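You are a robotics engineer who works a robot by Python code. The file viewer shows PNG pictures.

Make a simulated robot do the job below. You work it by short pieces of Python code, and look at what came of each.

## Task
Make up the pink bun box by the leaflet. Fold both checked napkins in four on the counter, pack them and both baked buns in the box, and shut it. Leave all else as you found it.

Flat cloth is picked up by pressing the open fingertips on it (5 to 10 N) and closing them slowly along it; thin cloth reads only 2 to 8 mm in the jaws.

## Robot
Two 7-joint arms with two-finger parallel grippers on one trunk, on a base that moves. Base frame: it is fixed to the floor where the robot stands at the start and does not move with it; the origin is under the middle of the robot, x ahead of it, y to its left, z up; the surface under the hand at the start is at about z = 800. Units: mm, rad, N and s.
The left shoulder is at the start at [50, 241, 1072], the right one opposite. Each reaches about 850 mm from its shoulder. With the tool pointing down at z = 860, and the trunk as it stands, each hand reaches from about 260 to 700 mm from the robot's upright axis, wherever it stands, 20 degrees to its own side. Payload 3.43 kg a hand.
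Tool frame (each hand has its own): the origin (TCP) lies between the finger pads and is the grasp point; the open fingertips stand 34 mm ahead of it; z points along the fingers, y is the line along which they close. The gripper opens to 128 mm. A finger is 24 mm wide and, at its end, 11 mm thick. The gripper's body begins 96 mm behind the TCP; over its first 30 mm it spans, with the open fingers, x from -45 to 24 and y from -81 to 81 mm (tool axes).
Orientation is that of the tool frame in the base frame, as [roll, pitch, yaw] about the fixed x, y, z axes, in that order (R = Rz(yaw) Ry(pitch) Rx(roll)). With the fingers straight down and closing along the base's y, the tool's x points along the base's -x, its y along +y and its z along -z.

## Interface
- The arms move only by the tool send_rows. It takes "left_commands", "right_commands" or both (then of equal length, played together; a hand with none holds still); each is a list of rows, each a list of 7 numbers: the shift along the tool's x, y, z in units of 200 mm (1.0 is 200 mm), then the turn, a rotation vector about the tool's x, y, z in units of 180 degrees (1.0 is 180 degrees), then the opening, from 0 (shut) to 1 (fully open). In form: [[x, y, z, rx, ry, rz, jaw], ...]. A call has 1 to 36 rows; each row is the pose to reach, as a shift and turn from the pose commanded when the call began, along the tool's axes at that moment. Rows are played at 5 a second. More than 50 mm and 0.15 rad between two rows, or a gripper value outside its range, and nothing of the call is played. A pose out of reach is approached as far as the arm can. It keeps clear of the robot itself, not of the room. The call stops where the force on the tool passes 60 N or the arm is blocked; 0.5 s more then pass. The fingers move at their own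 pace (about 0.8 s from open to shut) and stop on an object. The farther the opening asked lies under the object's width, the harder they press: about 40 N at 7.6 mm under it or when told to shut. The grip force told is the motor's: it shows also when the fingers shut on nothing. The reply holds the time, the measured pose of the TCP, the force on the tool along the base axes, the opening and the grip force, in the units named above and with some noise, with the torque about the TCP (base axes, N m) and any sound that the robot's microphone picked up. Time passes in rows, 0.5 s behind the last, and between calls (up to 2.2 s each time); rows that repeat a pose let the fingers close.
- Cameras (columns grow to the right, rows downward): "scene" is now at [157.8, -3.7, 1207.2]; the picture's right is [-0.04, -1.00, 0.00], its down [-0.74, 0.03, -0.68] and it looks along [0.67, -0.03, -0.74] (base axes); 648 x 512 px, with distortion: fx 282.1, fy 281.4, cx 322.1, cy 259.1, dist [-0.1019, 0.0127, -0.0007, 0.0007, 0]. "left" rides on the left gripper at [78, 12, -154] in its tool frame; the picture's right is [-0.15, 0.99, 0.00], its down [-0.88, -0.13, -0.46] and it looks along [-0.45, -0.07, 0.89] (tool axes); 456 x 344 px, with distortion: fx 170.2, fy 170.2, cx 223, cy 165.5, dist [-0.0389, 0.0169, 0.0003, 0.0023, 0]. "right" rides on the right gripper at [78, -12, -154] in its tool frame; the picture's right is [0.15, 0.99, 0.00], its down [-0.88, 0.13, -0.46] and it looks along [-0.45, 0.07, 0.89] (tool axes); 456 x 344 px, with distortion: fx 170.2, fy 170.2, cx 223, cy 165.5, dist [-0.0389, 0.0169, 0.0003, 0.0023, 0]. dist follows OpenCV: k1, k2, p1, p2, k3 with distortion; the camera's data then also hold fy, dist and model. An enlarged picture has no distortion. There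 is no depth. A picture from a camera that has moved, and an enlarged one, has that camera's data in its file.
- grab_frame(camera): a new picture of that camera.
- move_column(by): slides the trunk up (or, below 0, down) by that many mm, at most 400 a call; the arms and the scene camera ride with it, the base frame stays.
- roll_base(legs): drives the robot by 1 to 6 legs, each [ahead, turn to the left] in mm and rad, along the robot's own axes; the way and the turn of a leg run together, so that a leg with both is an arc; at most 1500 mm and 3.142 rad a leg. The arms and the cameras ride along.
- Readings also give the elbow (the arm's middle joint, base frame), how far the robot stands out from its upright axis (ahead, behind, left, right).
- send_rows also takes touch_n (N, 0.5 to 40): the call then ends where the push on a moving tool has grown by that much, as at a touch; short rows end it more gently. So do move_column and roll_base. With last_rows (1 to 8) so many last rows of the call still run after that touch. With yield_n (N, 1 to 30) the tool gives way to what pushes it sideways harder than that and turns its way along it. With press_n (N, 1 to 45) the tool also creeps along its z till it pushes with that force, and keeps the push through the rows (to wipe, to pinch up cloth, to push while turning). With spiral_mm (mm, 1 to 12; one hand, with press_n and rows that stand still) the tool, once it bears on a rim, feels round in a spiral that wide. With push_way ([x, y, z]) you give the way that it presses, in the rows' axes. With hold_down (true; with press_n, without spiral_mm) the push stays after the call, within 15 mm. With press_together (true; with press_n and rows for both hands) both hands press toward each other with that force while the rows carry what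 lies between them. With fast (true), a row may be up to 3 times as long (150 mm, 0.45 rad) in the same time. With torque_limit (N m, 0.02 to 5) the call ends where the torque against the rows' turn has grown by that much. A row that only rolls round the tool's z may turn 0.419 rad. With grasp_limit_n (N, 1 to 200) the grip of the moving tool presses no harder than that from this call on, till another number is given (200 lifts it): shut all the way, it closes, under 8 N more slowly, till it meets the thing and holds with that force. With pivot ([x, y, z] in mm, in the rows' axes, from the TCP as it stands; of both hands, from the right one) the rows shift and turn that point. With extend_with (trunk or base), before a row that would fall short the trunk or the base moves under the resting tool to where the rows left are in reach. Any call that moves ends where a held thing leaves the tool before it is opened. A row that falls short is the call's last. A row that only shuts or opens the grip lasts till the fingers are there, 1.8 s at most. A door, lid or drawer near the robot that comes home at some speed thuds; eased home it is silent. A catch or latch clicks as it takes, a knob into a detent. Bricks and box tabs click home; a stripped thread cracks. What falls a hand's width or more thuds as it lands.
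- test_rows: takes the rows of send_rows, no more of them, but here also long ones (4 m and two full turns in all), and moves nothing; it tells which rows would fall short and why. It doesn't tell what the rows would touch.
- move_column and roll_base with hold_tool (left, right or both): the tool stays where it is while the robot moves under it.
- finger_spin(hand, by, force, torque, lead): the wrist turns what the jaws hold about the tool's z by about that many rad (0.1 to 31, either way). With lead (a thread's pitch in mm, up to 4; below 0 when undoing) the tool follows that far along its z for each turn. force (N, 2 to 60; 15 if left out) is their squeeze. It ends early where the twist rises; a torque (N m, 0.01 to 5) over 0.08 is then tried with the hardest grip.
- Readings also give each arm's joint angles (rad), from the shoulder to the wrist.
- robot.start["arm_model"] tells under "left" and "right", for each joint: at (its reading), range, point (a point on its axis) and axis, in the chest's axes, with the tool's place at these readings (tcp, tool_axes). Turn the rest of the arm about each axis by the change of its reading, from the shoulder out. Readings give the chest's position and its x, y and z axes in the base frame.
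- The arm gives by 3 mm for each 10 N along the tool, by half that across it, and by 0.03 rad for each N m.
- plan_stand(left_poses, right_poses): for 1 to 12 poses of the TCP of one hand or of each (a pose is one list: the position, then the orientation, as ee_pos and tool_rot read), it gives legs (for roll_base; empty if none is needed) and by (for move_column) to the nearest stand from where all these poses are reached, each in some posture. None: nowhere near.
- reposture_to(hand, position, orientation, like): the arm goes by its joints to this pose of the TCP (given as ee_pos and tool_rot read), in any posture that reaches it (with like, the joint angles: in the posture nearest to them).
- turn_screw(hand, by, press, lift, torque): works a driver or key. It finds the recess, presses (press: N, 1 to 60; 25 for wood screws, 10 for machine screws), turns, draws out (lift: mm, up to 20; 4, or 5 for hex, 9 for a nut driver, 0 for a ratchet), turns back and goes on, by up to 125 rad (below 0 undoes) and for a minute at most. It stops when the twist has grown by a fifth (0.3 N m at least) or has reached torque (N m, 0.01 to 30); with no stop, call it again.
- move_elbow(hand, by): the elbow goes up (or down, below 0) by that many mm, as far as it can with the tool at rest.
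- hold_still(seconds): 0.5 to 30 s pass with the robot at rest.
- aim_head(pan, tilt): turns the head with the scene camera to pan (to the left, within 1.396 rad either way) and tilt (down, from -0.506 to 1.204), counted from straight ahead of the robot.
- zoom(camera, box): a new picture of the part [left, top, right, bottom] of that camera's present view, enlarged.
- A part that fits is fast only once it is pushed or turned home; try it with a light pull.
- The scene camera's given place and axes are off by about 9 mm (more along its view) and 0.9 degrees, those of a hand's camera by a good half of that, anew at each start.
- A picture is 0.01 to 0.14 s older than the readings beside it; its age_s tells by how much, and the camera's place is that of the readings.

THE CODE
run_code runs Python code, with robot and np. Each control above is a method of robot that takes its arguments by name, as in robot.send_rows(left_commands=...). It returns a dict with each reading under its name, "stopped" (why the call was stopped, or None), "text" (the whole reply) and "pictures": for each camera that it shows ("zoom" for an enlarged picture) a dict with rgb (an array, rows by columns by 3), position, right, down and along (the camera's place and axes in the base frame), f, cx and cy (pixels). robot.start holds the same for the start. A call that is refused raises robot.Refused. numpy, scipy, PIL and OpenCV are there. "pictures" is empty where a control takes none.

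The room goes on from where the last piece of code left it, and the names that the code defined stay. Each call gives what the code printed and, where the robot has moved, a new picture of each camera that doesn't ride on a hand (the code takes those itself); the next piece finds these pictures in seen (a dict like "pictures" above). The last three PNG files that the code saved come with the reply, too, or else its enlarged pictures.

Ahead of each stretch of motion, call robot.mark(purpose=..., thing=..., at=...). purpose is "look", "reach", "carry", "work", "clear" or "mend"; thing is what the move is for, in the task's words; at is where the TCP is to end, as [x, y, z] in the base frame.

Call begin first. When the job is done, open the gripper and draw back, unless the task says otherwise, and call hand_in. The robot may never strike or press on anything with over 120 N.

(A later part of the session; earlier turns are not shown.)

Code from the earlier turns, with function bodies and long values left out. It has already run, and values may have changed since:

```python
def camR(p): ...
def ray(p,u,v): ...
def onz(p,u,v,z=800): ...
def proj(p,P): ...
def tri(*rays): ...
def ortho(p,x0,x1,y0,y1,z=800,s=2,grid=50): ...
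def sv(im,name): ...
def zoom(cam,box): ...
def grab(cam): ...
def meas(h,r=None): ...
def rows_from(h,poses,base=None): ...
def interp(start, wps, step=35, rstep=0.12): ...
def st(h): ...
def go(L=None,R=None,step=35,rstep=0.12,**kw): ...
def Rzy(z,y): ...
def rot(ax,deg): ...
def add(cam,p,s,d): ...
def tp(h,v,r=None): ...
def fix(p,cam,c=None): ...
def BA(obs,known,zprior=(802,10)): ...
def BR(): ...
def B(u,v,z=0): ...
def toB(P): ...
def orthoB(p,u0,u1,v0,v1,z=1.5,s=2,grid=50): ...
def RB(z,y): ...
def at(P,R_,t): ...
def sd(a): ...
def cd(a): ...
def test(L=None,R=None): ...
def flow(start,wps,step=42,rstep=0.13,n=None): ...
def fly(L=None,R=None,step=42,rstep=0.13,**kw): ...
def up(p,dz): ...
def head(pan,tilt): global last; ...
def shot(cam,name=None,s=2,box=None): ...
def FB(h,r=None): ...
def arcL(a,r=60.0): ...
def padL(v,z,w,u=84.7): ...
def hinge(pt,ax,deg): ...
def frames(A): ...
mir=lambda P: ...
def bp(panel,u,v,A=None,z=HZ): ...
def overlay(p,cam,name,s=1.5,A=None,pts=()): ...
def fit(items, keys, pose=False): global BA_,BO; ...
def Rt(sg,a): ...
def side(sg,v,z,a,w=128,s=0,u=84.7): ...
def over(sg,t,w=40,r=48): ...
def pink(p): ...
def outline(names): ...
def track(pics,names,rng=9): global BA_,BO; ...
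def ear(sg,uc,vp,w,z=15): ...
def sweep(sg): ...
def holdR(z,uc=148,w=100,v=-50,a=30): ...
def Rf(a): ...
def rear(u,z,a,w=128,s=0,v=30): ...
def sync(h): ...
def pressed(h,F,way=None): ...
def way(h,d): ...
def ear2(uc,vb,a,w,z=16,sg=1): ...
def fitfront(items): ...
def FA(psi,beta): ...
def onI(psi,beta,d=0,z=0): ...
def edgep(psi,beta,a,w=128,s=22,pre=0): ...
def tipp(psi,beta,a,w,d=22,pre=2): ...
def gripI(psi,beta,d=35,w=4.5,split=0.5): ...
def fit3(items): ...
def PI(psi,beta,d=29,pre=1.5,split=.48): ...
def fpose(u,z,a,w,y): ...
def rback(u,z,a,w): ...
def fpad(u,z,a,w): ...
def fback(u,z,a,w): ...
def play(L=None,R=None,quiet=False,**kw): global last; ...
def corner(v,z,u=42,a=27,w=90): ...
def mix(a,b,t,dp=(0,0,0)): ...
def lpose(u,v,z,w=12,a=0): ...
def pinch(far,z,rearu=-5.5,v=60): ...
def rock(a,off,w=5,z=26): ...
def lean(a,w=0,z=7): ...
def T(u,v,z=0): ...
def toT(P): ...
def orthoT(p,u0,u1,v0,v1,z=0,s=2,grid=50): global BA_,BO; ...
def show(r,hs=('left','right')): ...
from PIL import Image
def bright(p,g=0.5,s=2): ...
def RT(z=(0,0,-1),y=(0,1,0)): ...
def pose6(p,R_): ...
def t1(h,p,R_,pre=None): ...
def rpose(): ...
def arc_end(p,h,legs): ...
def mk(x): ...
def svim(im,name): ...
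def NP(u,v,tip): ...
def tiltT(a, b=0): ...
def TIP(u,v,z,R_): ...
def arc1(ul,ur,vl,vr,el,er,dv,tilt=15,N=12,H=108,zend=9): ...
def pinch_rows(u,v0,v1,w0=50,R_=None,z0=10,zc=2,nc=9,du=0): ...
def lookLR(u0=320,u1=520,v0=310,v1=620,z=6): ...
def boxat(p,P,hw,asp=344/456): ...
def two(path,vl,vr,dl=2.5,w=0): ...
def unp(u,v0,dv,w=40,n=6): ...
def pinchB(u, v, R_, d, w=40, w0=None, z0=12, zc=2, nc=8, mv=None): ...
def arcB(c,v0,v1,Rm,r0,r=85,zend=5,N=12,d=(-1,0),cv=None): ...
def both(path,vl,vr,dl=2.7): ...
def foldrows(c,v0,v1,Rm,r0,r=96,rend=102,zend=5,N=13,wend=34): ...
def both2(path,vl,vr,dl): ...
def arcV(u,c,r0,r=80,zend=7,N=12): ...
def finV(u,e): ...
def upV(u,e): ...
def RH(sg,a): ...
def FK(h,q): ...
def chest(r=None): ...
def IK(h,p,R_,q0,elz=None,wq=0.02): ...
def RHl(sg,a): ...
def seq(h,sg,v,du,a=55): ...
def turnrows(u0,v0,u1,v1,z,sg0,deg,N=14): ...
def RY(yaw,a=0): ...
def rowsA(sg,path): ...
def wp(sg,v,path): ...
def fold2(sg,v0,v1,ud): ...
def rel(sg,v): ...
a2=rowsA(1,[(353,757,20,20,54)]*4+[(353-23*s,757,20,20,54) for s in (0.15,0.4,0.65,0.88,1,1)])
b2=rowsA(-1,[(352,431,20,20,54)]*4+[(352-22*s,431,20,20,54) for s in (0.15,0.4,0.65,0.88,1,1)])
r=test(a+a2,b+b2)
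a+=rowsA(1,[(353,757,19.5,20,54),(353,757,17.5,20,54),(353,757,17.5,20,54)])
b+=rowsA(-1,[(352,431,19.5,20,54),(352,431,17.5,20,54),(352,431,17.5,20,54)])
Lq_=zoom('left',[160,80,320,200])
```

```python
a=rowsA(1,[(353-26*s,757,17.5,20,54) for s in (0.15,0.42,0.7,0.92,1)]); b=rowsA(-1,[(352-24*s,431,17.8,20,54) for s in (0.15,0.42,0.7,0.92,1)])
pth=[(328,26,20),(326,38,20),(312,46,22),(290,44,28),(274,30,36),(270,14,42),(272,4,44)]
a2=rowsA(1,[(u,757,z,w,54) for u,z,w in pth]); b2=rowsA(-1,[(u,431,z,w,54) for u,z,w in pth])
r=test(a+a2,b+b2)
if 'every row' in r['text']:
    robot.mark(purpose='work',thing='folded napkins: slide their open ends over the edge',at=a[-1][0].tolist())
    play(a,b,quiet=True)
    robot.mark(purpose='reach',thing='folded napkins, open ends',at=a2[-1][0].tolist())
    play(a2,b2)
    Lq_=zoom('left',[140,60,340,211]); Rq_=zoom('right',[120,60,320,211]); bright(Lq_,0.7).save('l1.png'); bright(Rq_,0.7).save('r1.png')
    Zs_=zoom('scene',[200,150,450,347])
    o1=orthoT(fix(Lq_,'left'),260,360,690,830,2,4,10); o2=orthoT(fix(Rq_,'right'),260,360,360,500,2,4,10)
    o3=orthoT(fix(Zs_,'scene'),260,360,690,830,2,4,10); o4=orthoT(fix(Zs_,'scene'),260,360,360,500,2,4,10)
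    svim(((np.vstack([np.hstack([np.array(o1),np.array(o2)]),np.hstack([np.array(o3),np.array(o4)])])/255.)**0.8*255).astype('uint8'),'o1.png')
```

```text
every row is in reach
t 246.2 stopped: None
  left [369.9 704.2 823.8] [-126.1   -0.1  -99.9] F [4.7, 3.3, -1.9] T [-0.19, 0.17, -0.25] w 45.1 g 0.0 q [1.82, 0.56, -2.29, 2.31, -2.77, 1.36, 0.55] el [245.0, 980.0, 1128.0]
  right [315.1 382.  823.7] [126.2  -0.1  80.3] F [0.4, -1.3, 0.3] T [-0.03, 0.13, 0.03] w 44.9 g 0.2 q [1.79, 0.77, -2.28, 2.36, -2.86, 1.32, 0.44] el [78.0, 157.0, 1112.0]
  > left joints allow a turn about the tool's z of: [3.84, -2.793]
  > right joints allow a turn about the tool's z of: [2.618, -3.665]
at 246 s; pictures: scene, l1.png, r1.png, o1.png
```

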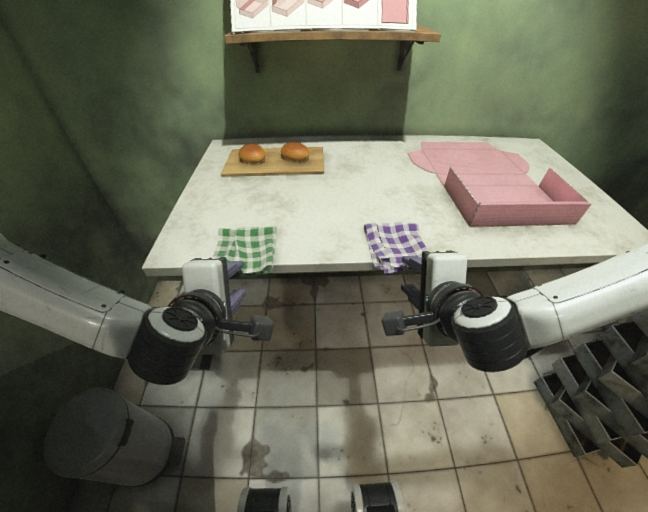

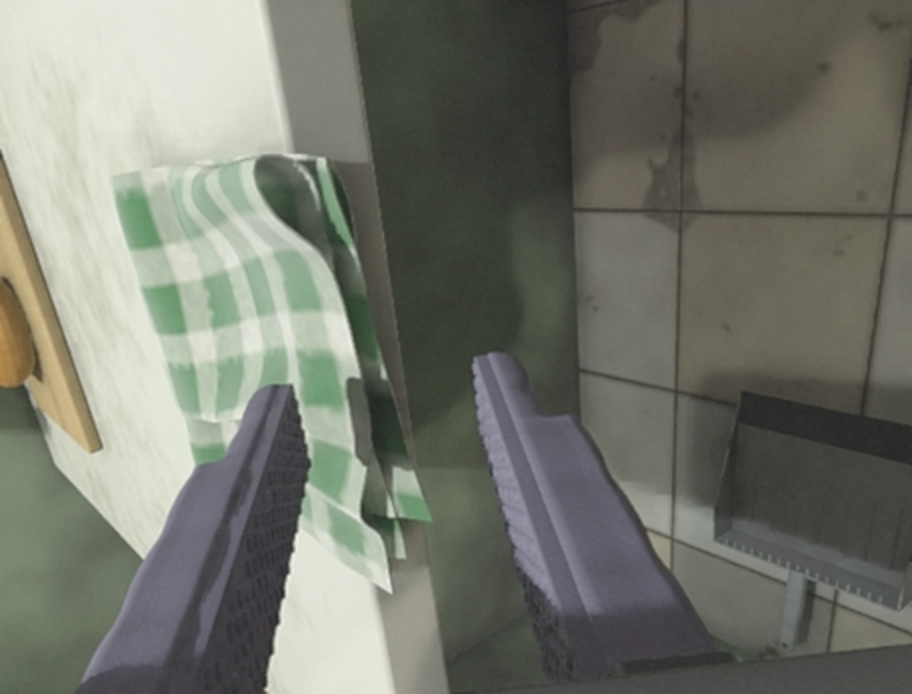

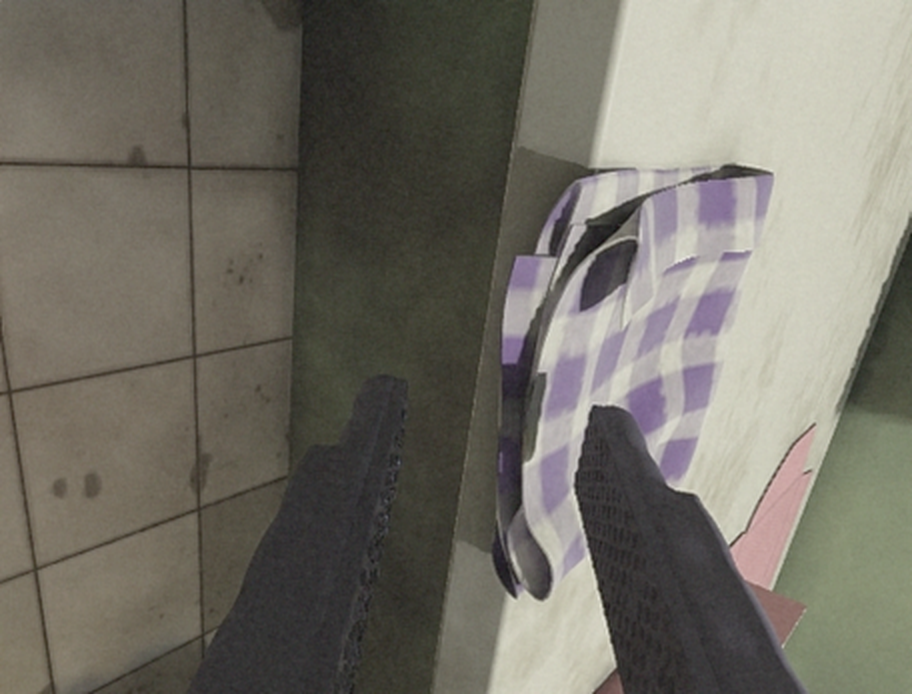

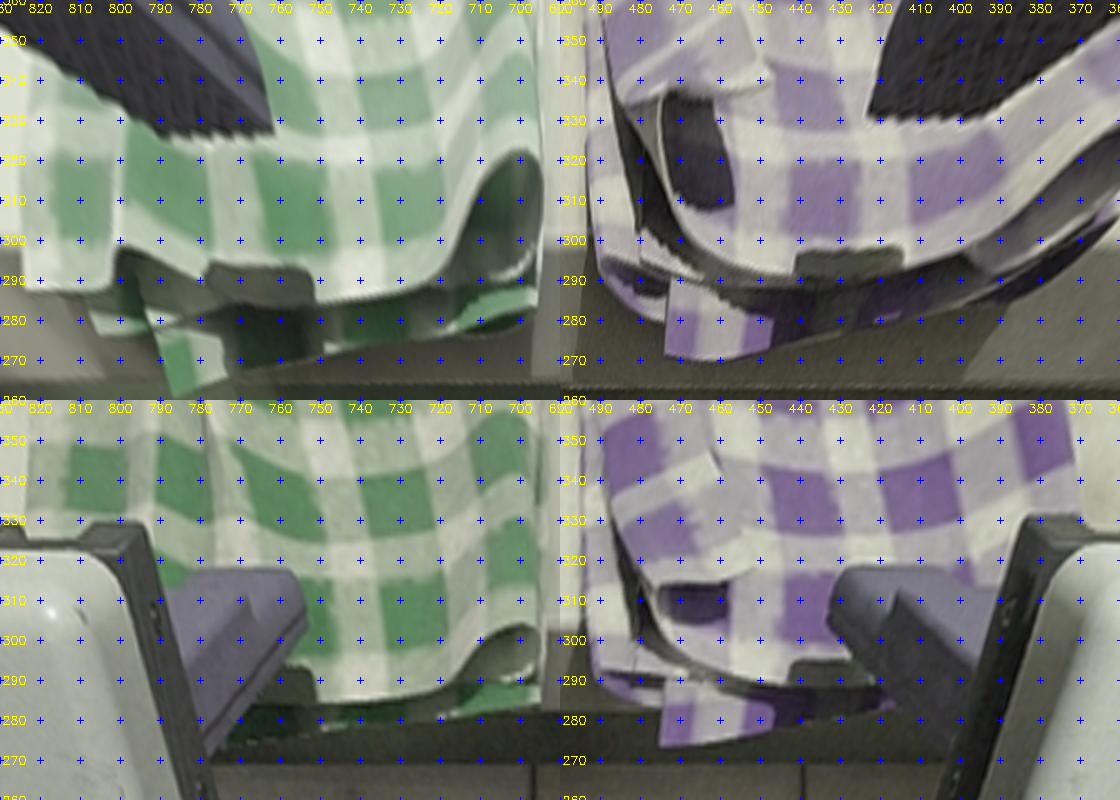

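```python
pth=[(279,0,38),(288,-0.5,32),(294.5,-0.5,32),(297,0,22),(300,1.2,12),(303.5,2.5,0),(303.5,2.5,0),(303.5,2.5,0)]
a=rowsA(1,[(u,756,z,w,54) for u,z,w in pth]); b=rowsA(-1,[(u,433,z+0.7,w,53.5) for u,z,w in pth])
r=test(a,b)
if 'every row' in r['text']:
    robot.mark(purpose='reach',thing='folded napkins, all four layers',at=a[-1][0].tolist())
    play(a,b)
    Lq_=zoom('left',[160,80,320,200]); Rq_=zoom('right',[150,80,310,200]); bright(Lq_,0.7).save('l1.png'); bright(Rq_,0.7).save('r1.png')
Zb3=zoom('scene',[215,125,335,220]); Zsh3=zoom('scene',[215,10,315,89]); Zsh4=zoom('scene',[360,10,460,89]); Zbx=zoom('scene',[400,110,600,268])
```

```text
every row is in reach
t 247.9 stopped: None
  left [400.9 697.7 824.8] [-125.7    0.   -99.8] F [0.1, 1.9, 2.5] T [-0.09, -0.32, -0.07] w 4.2 g 8.0 q [1.83, 0.55, -2.28, 2.2, -2.74, 1.27, 0.52] el [245.0, 976.0, 1132.0]
  right [345.9 379.5 824.1] [126.2  -0.1  80.2] F [0.2, -1.9, 3.7] T [0.01, 0.14, 0.02] w 4.2 g 9.1 q [1.77, 0.76, -2.23, 2.26, -2.82, 1.25, 0.38] el [81.0, 160.0, 1108.0]
  > left joints allow a turn about the tool's z of: [3.84, -2.967]
  > right joints allow a turn about the tool's z of: [2.967, -3.665]
  >> left_mean force: [-0.05, 1.78, 2.68]
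  >> right_mean force: [0.15, -1.71, 3.43]
at 248 s; pictures: scene, l1.png, r1.png
```

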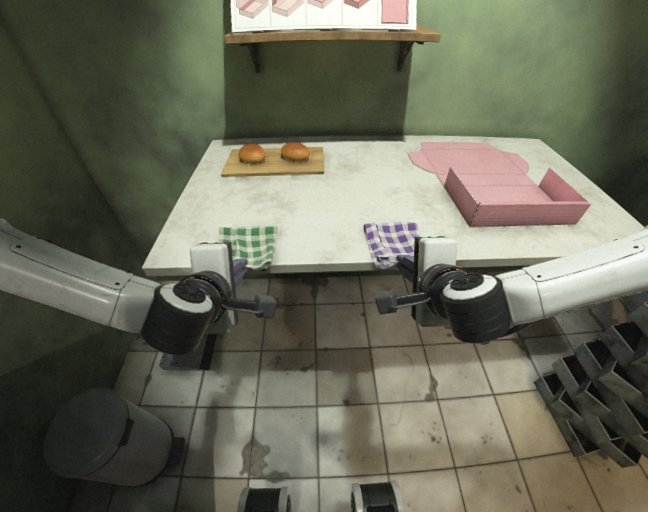

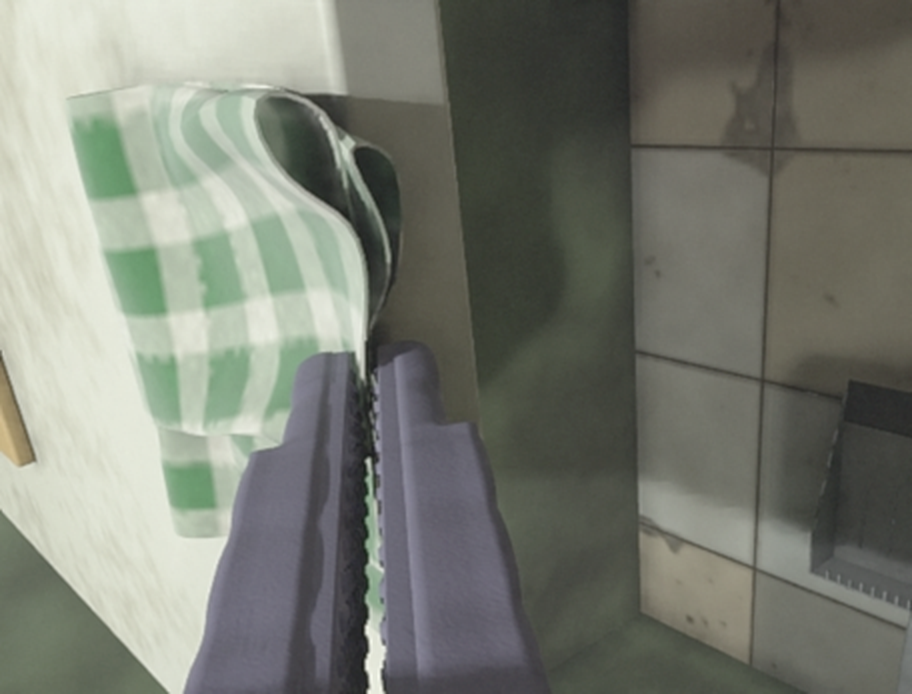

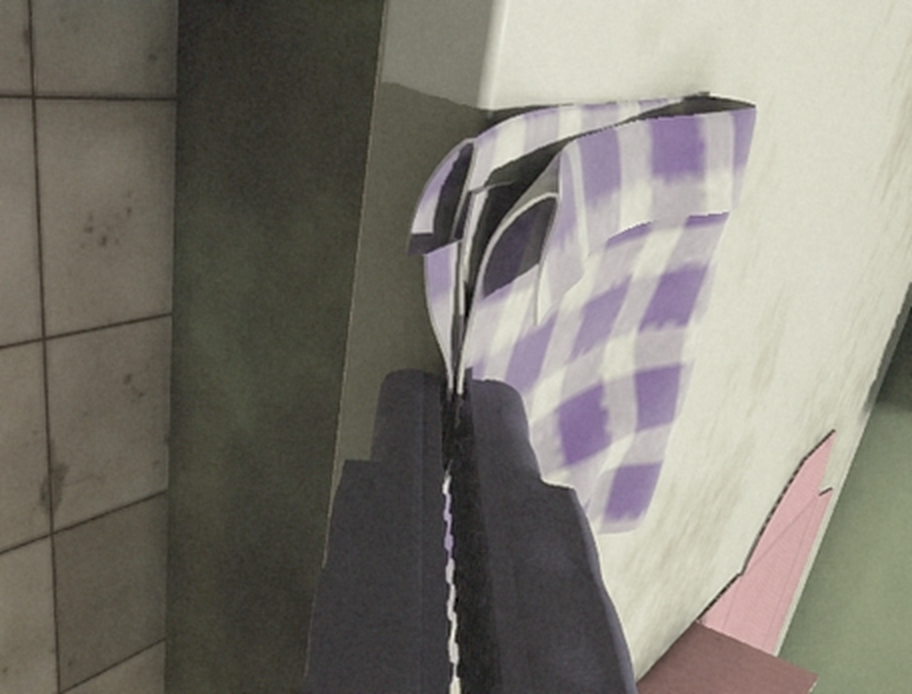

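```python
Lw=[(TIP(322,756,70,RH(1,46)),RH(1,46),0),(TIP(315,765,150,RH(1,36)),RH(1,36),0),(TIP(195,800,215,RH(1,22)),RH(1,22),0)]
Rw=[(TIP(322,433,70,RH(-1,46)),RH(-1,46),0),(TIP(315,432,150,RH(-1,36)),RH(-1,36),0),(TIP(198,430,215,RH(-1,22)),RH(-1,22),0)]
a=flow(st('left'),Lw,28); b=flow(st('right'),Rw,28,n=len(a))
r=test(a,b)
if 'every row' in r['text']:
    robot.mark(purpose='carry',thing='folded napkins',at=a[-1][0].tolist())
    play(a,b)
    Lq_=grab('left'); Rq_=grab('right'); bright(Lq_,0.7).save('l1.png'); bright(Rq_,0.7).save('r1.png')
    bright(zoom('scene',[130,120,510,420]),0.7).save('z.png')
```

```text
every row is in reach
t 250.8 stopped: None
  left [ 316.7  756.7 1047.4] [-158.    -0.1 -100.1] F [4.2, 1.7, -1.4] T [-0.22, 0.5, -0.16] w 3.3 g 5.2 q [2.49, 0.8, -1.95, 2.06, -1.24, 1.42, -0.42] el [134.0, 1057.0, 1251.0]
  right [ 256.1  391.2 1046.6] [157.8  -0.2  80.3] F [2.6, -1.2, 0.7] T [0.23, 0.55, -0.1] w 3.3 g 5.6 q [2.43, 0.83, -1.87, 2.08, -1.27, 1.47, -0.37] el [-1.9, 159.0, 1239.0]
  > left joints allow a turn about the tool's z of: [2.618, -3.665]
  > right joints allow a turn about the tool's z of: [3.665, -2.618]
at 251 s; pictures: scene, l1.png, r1.png, z.png
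```

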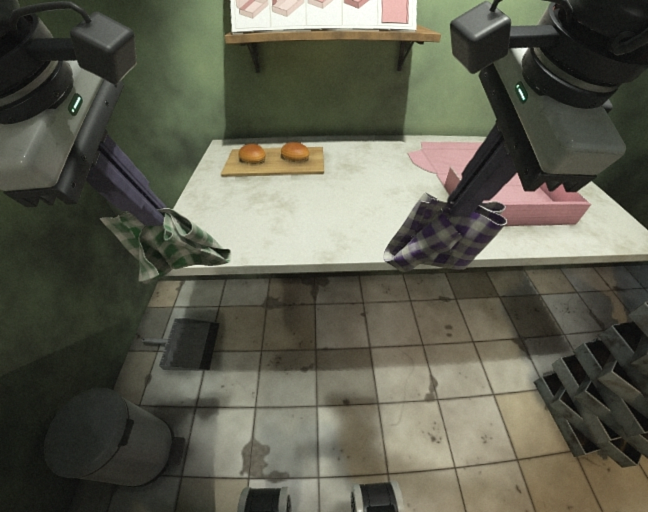

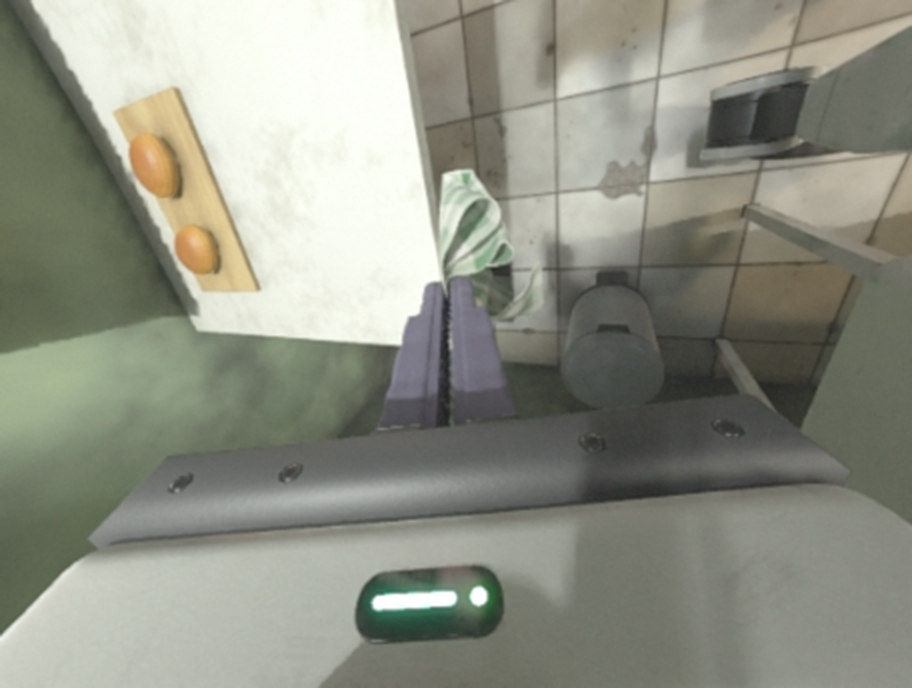

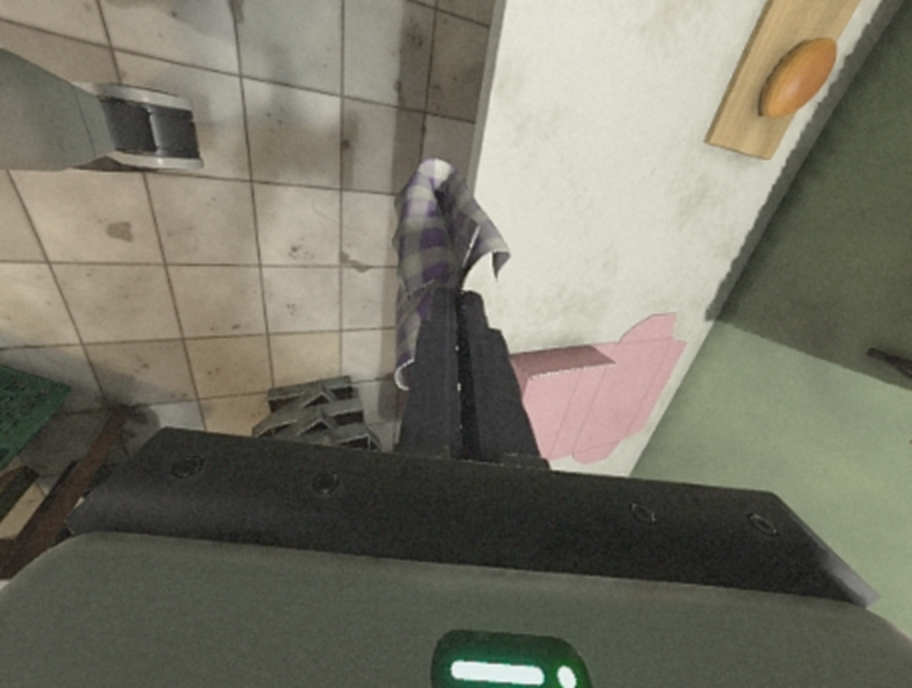

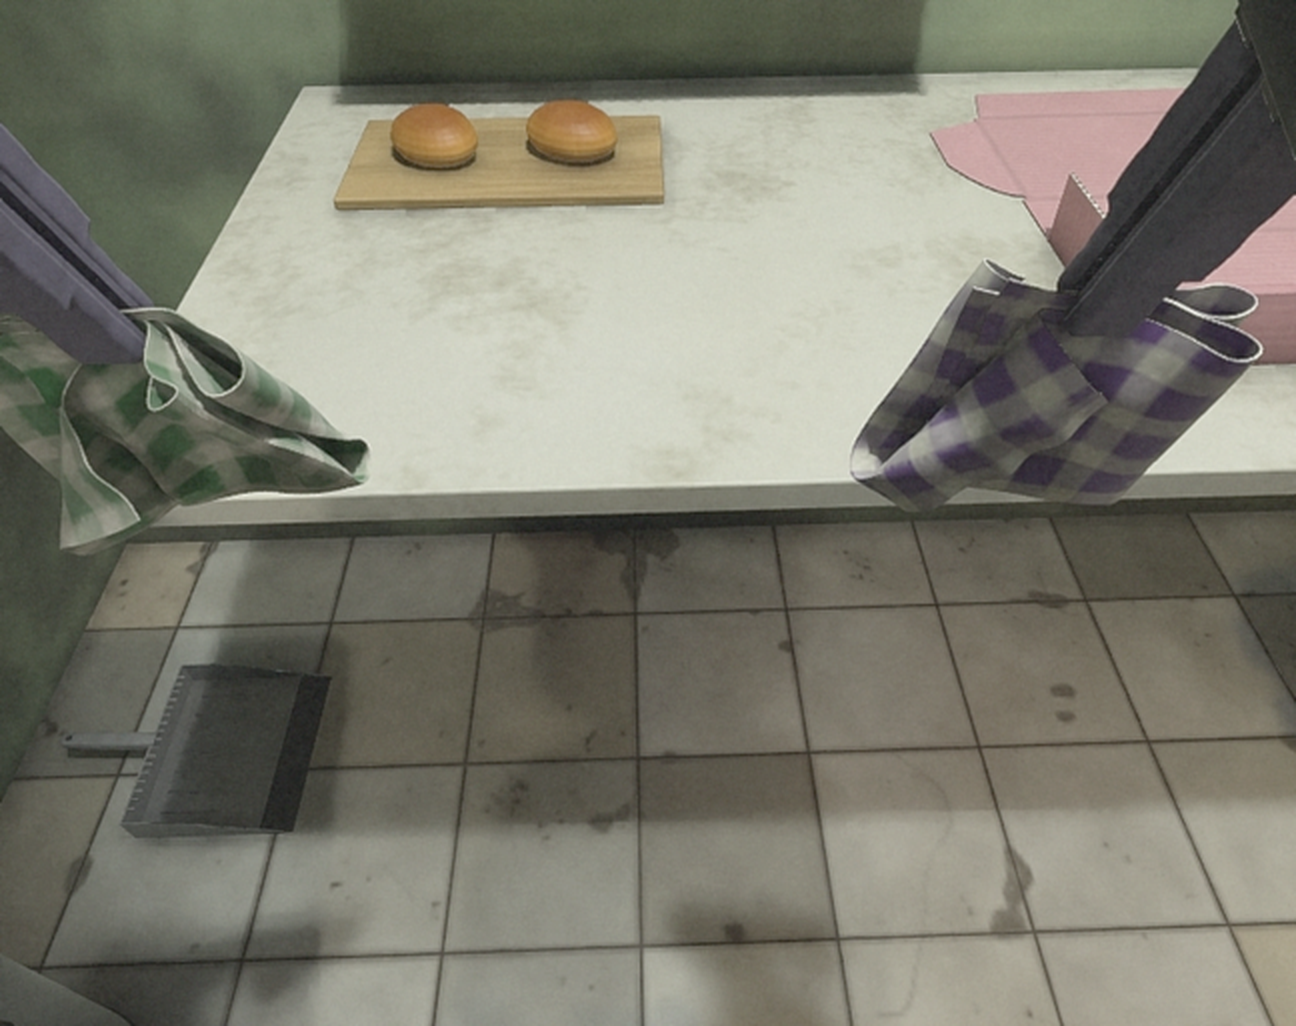

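```python
bright(zoom('scene',[90,175,240,293]),0.55).save('z.png'); bright(zoom('scene',[375,175,525,293]),0.55).save('z2.png')
a=zoom('left',[180,70,320,176]); b=zoom('right',[160,70,320,200])
ia=bright(a,0.7); ib=bright(b,0.55); W=Image.new('RGB',(ia.width+ib.width,max(ia.height,ib.height))); W.paste(ia,(0,0)); W.paste(ib,(ia.width,0)); W.save('l1.png')
```

```text
at 255 s; pictures: z.png, z2.png, l1.png
```

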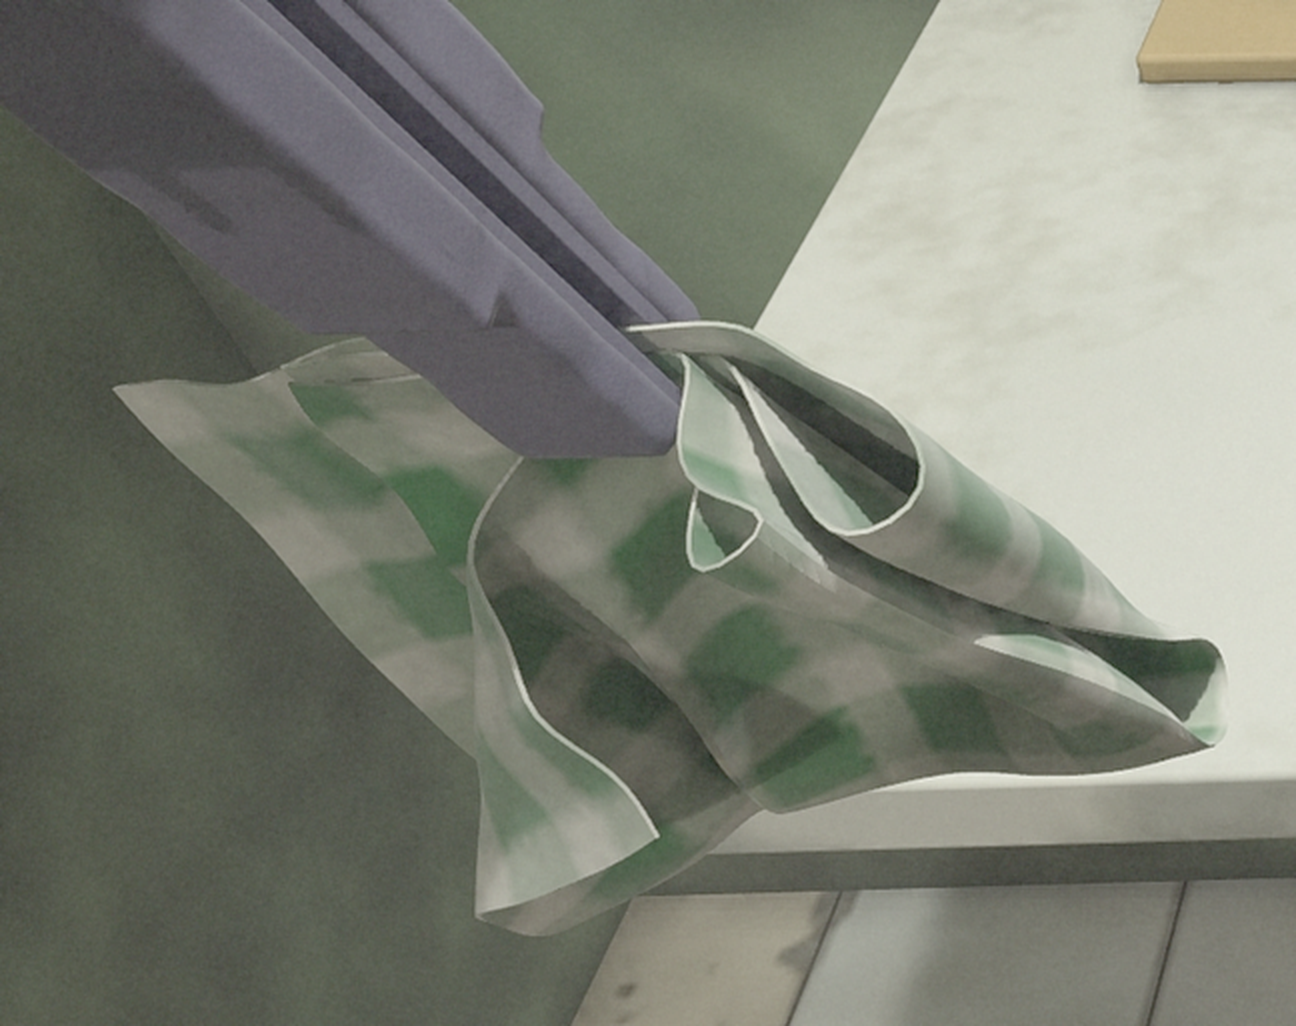

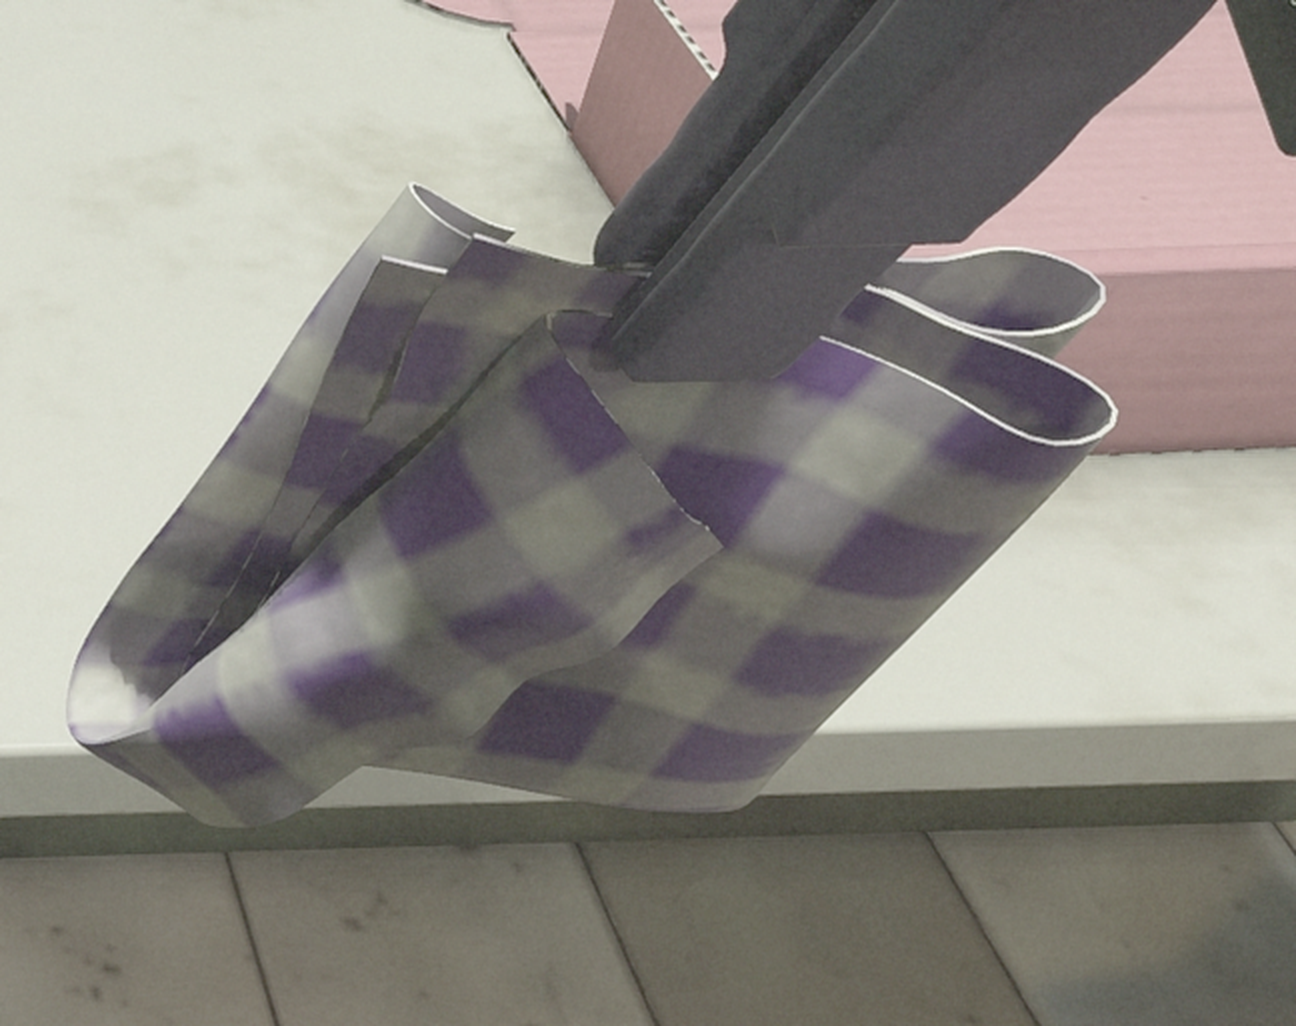

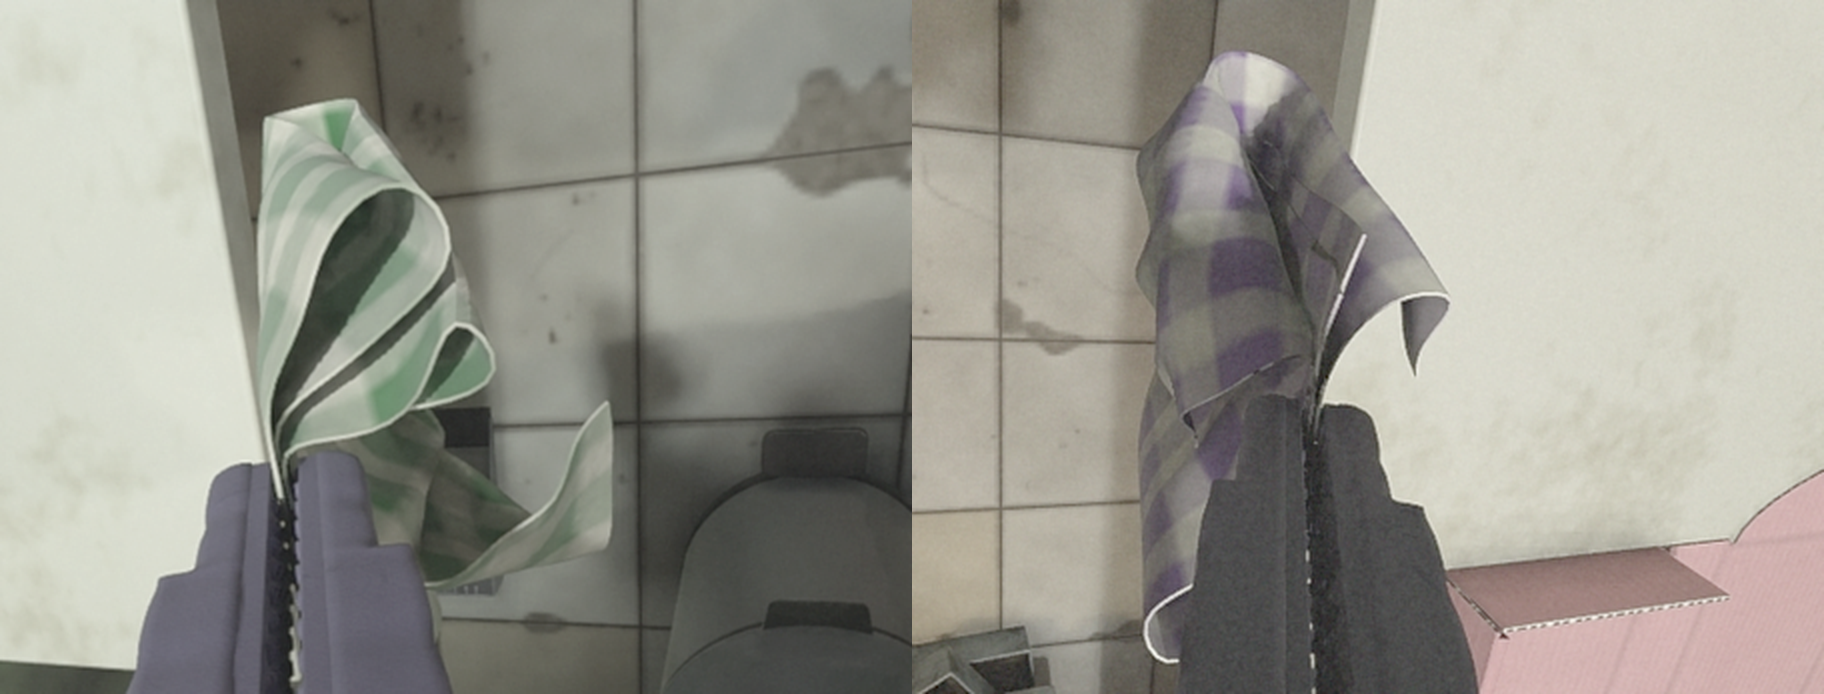

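```python
zs1=fix(zoom('scene',[90,175,240,293]),'scene'); zs2=fix(zoom('scene',[375,175,525,293]),'scene')
zl=fix(zoom('left',[180,70,320,176]),'left'); zr=fix(zoom('right',[160,70,320,200]),'right')
print(zs1['rgb'].shape,zl['rgb'].shape,zr['rgb'].shape)
def tri2(p1,x1,p2,x2):
    o1,r1=ray(p1,*x1); o2,r2=ray(p2,*x2)
    t=np.linalg.lstsq(np.c_[r1,-r2],o2-o1,rcond=None)[0]; A=o1+r1*t[0]; B_=o2+r2*t[1]
    return (A+B_)/2,np.linalg.norm(A-B_)
h2=lambda x:(x[0]/2,x[1]/2)
for nm,x1,x2 in[('g spine right end',(1225,690),(315,105)),('g A corner',(657,837),(607,402)),('g hem fold',(478,915),(610,545)),('g tube top',(875,530),(420,200))]:
    P,e=tri2(zs1,h2(x1),zl,h2(x2)); print(nm,np.round(toT(P)),round(e,1))
for nm,x1,x2 in[('p spine left end',(85,730),(328,55)),('p A top hem',(412,185),(535,297)),('p A bottom hem fold',(548,318),(275,415))]:
    P,e=tri2(zs2,h2(x1),zr,h2(x2)); print(nm,np.round(toT(P)),round(e,1))
```

```text
(513, 648, 3) (347, 456, 3) (347, 456, 3)
g spine right end [219. 736. 119.] 3.6
g A corner [147. 797. 165.] 1.5
g hem fold [150. 838. 143.] 0.4
g tube top [166. 751. 211.] 4.7
p spine left end [212. 501. 109.] 0.6
p A top hem [221. 465. 222.] 0.7
p A bottom hem fold [165. 457. 239.] 19.7
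at 255 s; pictures: 541_zoom.png, 542_zoom.png, 543_zoom.png
```

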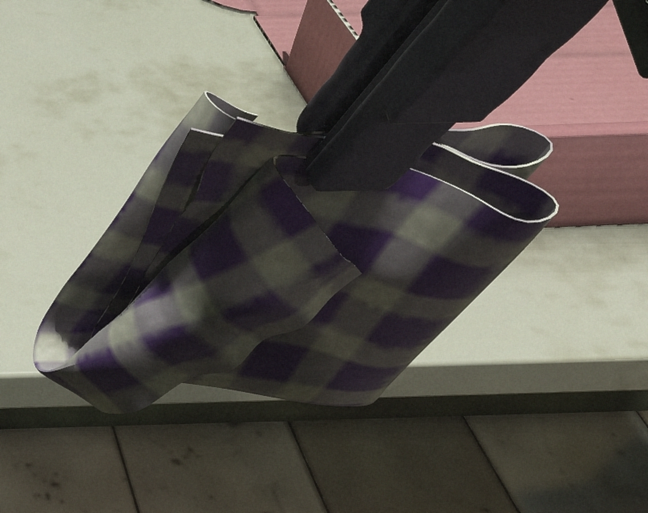

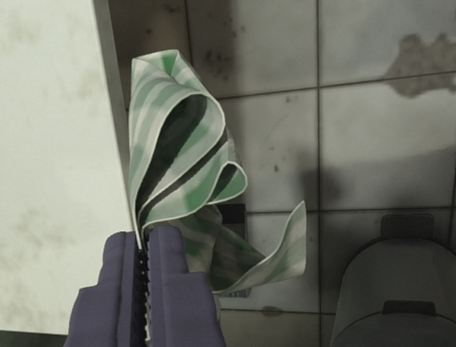

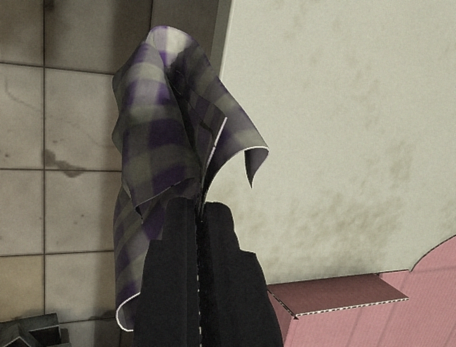

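```python
path=[(262,160,40),(290,104,51),(282,90,53),(262,74,54),(246,52,54),(258,35,54),(275,21,54),(291,11,54)]
a=flow(st('left'),wp(1,775,path),22); b=flow(st('right'),wp(-1,435,path),22,n=len(a))
r=test(a,b); print(len(a))
if 'every row' in r['text']:
    robot.mark(purpose='mend',thing='folded napkins: smooth the slipped layer back',at=a[-1][0].tolist())
    play(a,b,grasp_limit_n=40)
    Lq_=zoom('left',[140,60,340,211]); Rq_=zoom('right',[120,60,320,211]); bright(Lq_,0.6).save('l1.png'); bright(Rq_,0.6).save('r1.png')
    Zs_=zoom('scene',[190,170,450,375]); bright(Zs_,0.7).save('z.png')
```

```text
every row is in reach
14
t 258.4 stopped: None
  left [391.7 718.5 831.6] [-126.3    0.1 -100. ] F [-0.3, 3.1, -1.5] T [-0.24, -0.2, -0.23] w 3.3 g 4.6 q [1.83, 0.65, -2.26, 2.27, -2.76, 1.27, 0.45] el [233.0, 1006.0, 1128.0]
  right [333.5 382.8 830.4] [126.1   0.1  80.3] F [-1.1, -1.7, 1.1] T [-0.03, 0.18, 0.2] w 3.3 g 6.0 q [1.79, 0.76, -2.24, 2.31, -2.81, 1.29, 0.4] el [80.0, 160.0, 1113.0]
  > left joints allow a turn about the tool's z of: [3.665, -2.967]
  > right joints allow a turn about the tool's z of: [2.967, -3.665]
at 259 s; pictures: scene, l1.png, r1.png, z.png
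```

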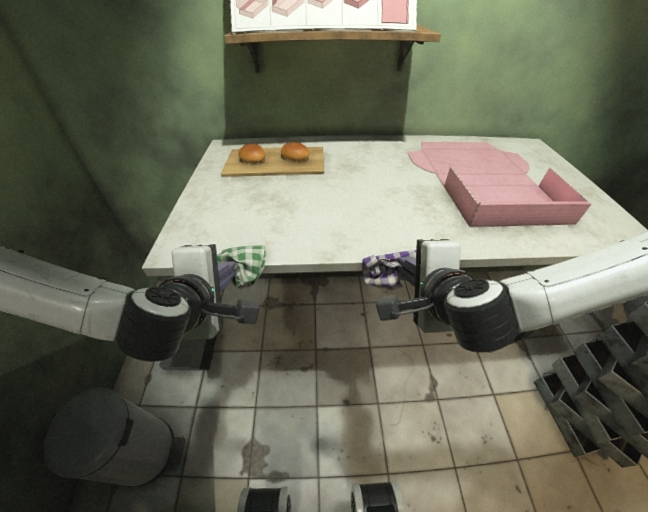

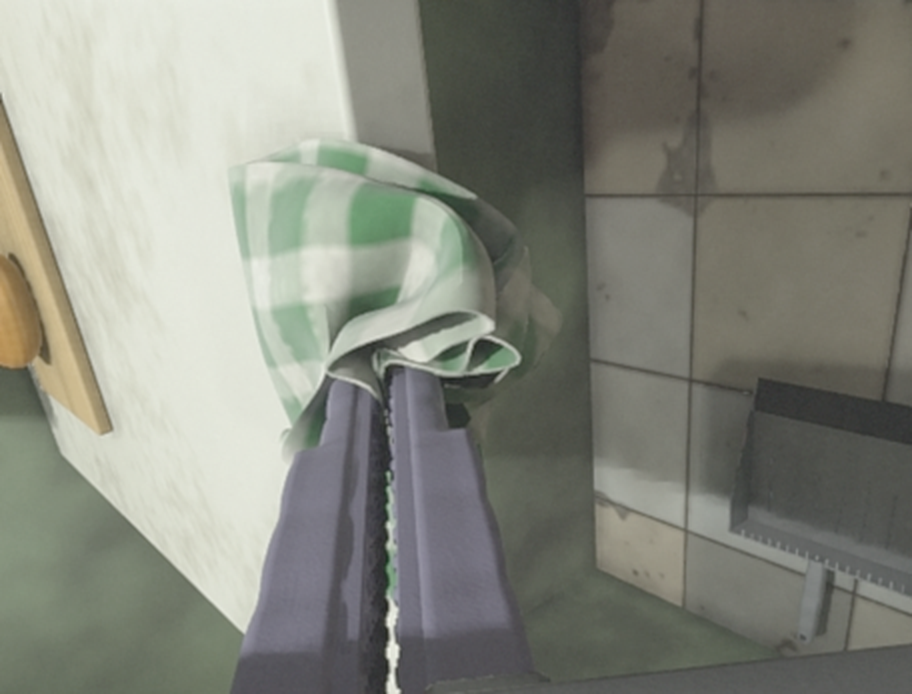

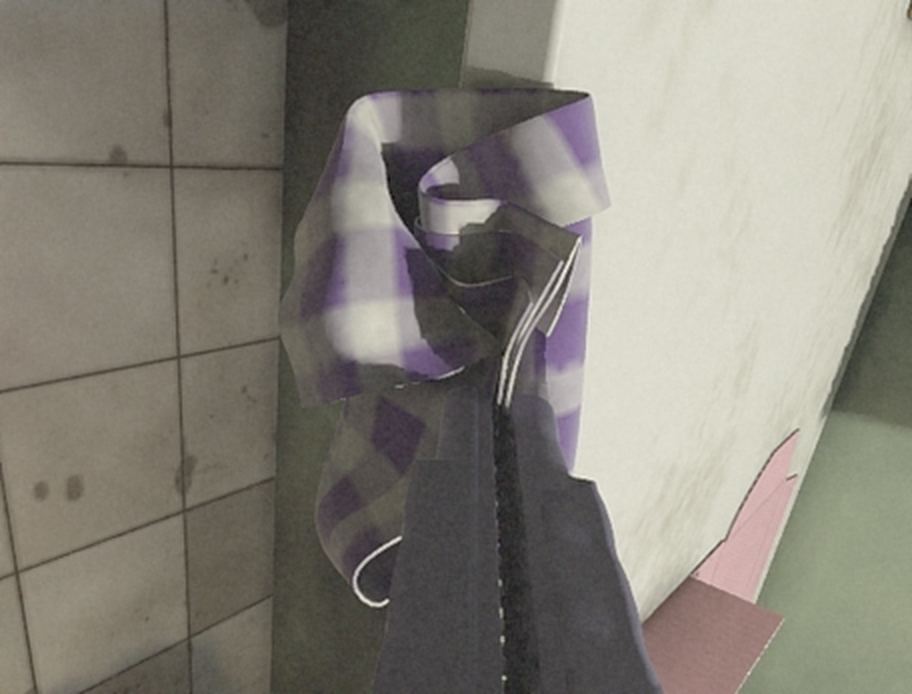

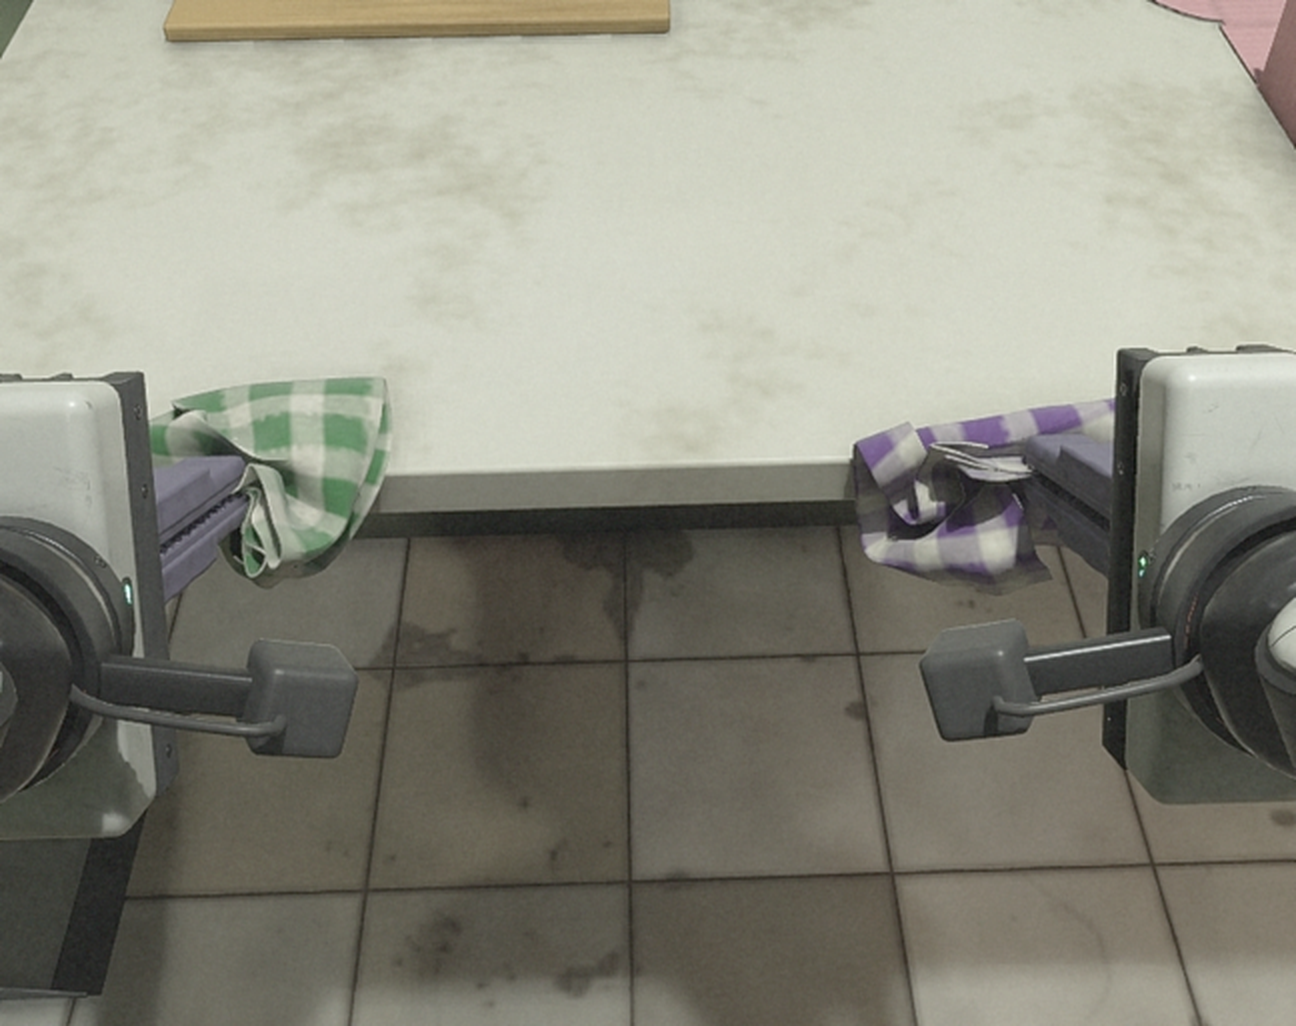

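```python
path=[(292,60,50),(284,128,38),(258,120,26),(248,70,18),(280,46,14),(330,32,10),(372,20,6)]
a=flow(st('left'),wp(1,775,path),22); b=flow(st('right'),wp(-1,435,path),22,n=len(a))
r=test(a,b); print(len(a))
if 'every row' in r['text']:
    robot.mark(purpose='mend',thing='folded napkins: lay them down with the fold at the edge',at=a[-1][0].tolist())
    play(a,b,grasp_limit_n=200)
    Lq_=zoom('left',[150,30,400,218]); Rq_=zoom('right',[60,30,310,218]); bright(Lq_,0.7).save('l1.png'); bright(Rq_,0.7).save('r1.png')
    Zs_=zoom('scene',[190,170,450,375]); bright(Zs_,0.7).save('z.png')
```

```text
every row is in reach
17
t 262.5 stopped: None
  left [495.3 700.2 853.3] [-174.3    0.   -99.8] F [-0.5, 2.6, 0.8] T [-0.55, 0.01, 0.01] w 3.3 g 4.6 q [1.81, 0.34, -1.99, 1.1, -1.27, 1.3, -0.89] el [260.0, 912.0, 1137.0]
  right [437.3 365.9 852.6] [174.    0.   80.3] F [-1.5, 0.2, 1.2] T [-0.17, -0.16, -0.09] w 3.3 g 5.9 q [1.81, 0.43, -1.97, 1.17, -1.32, 1.31, -0.88] el [145.0, 242.0, 1135.0]
  > left joints allow a turn about the tool's z of: [2.094, -4.014]
  > right joints allow a turn about the tool's z of: [4.014, -2.094]
at 263 s; pictures: scene, l1.png, r1.png, z.png
```

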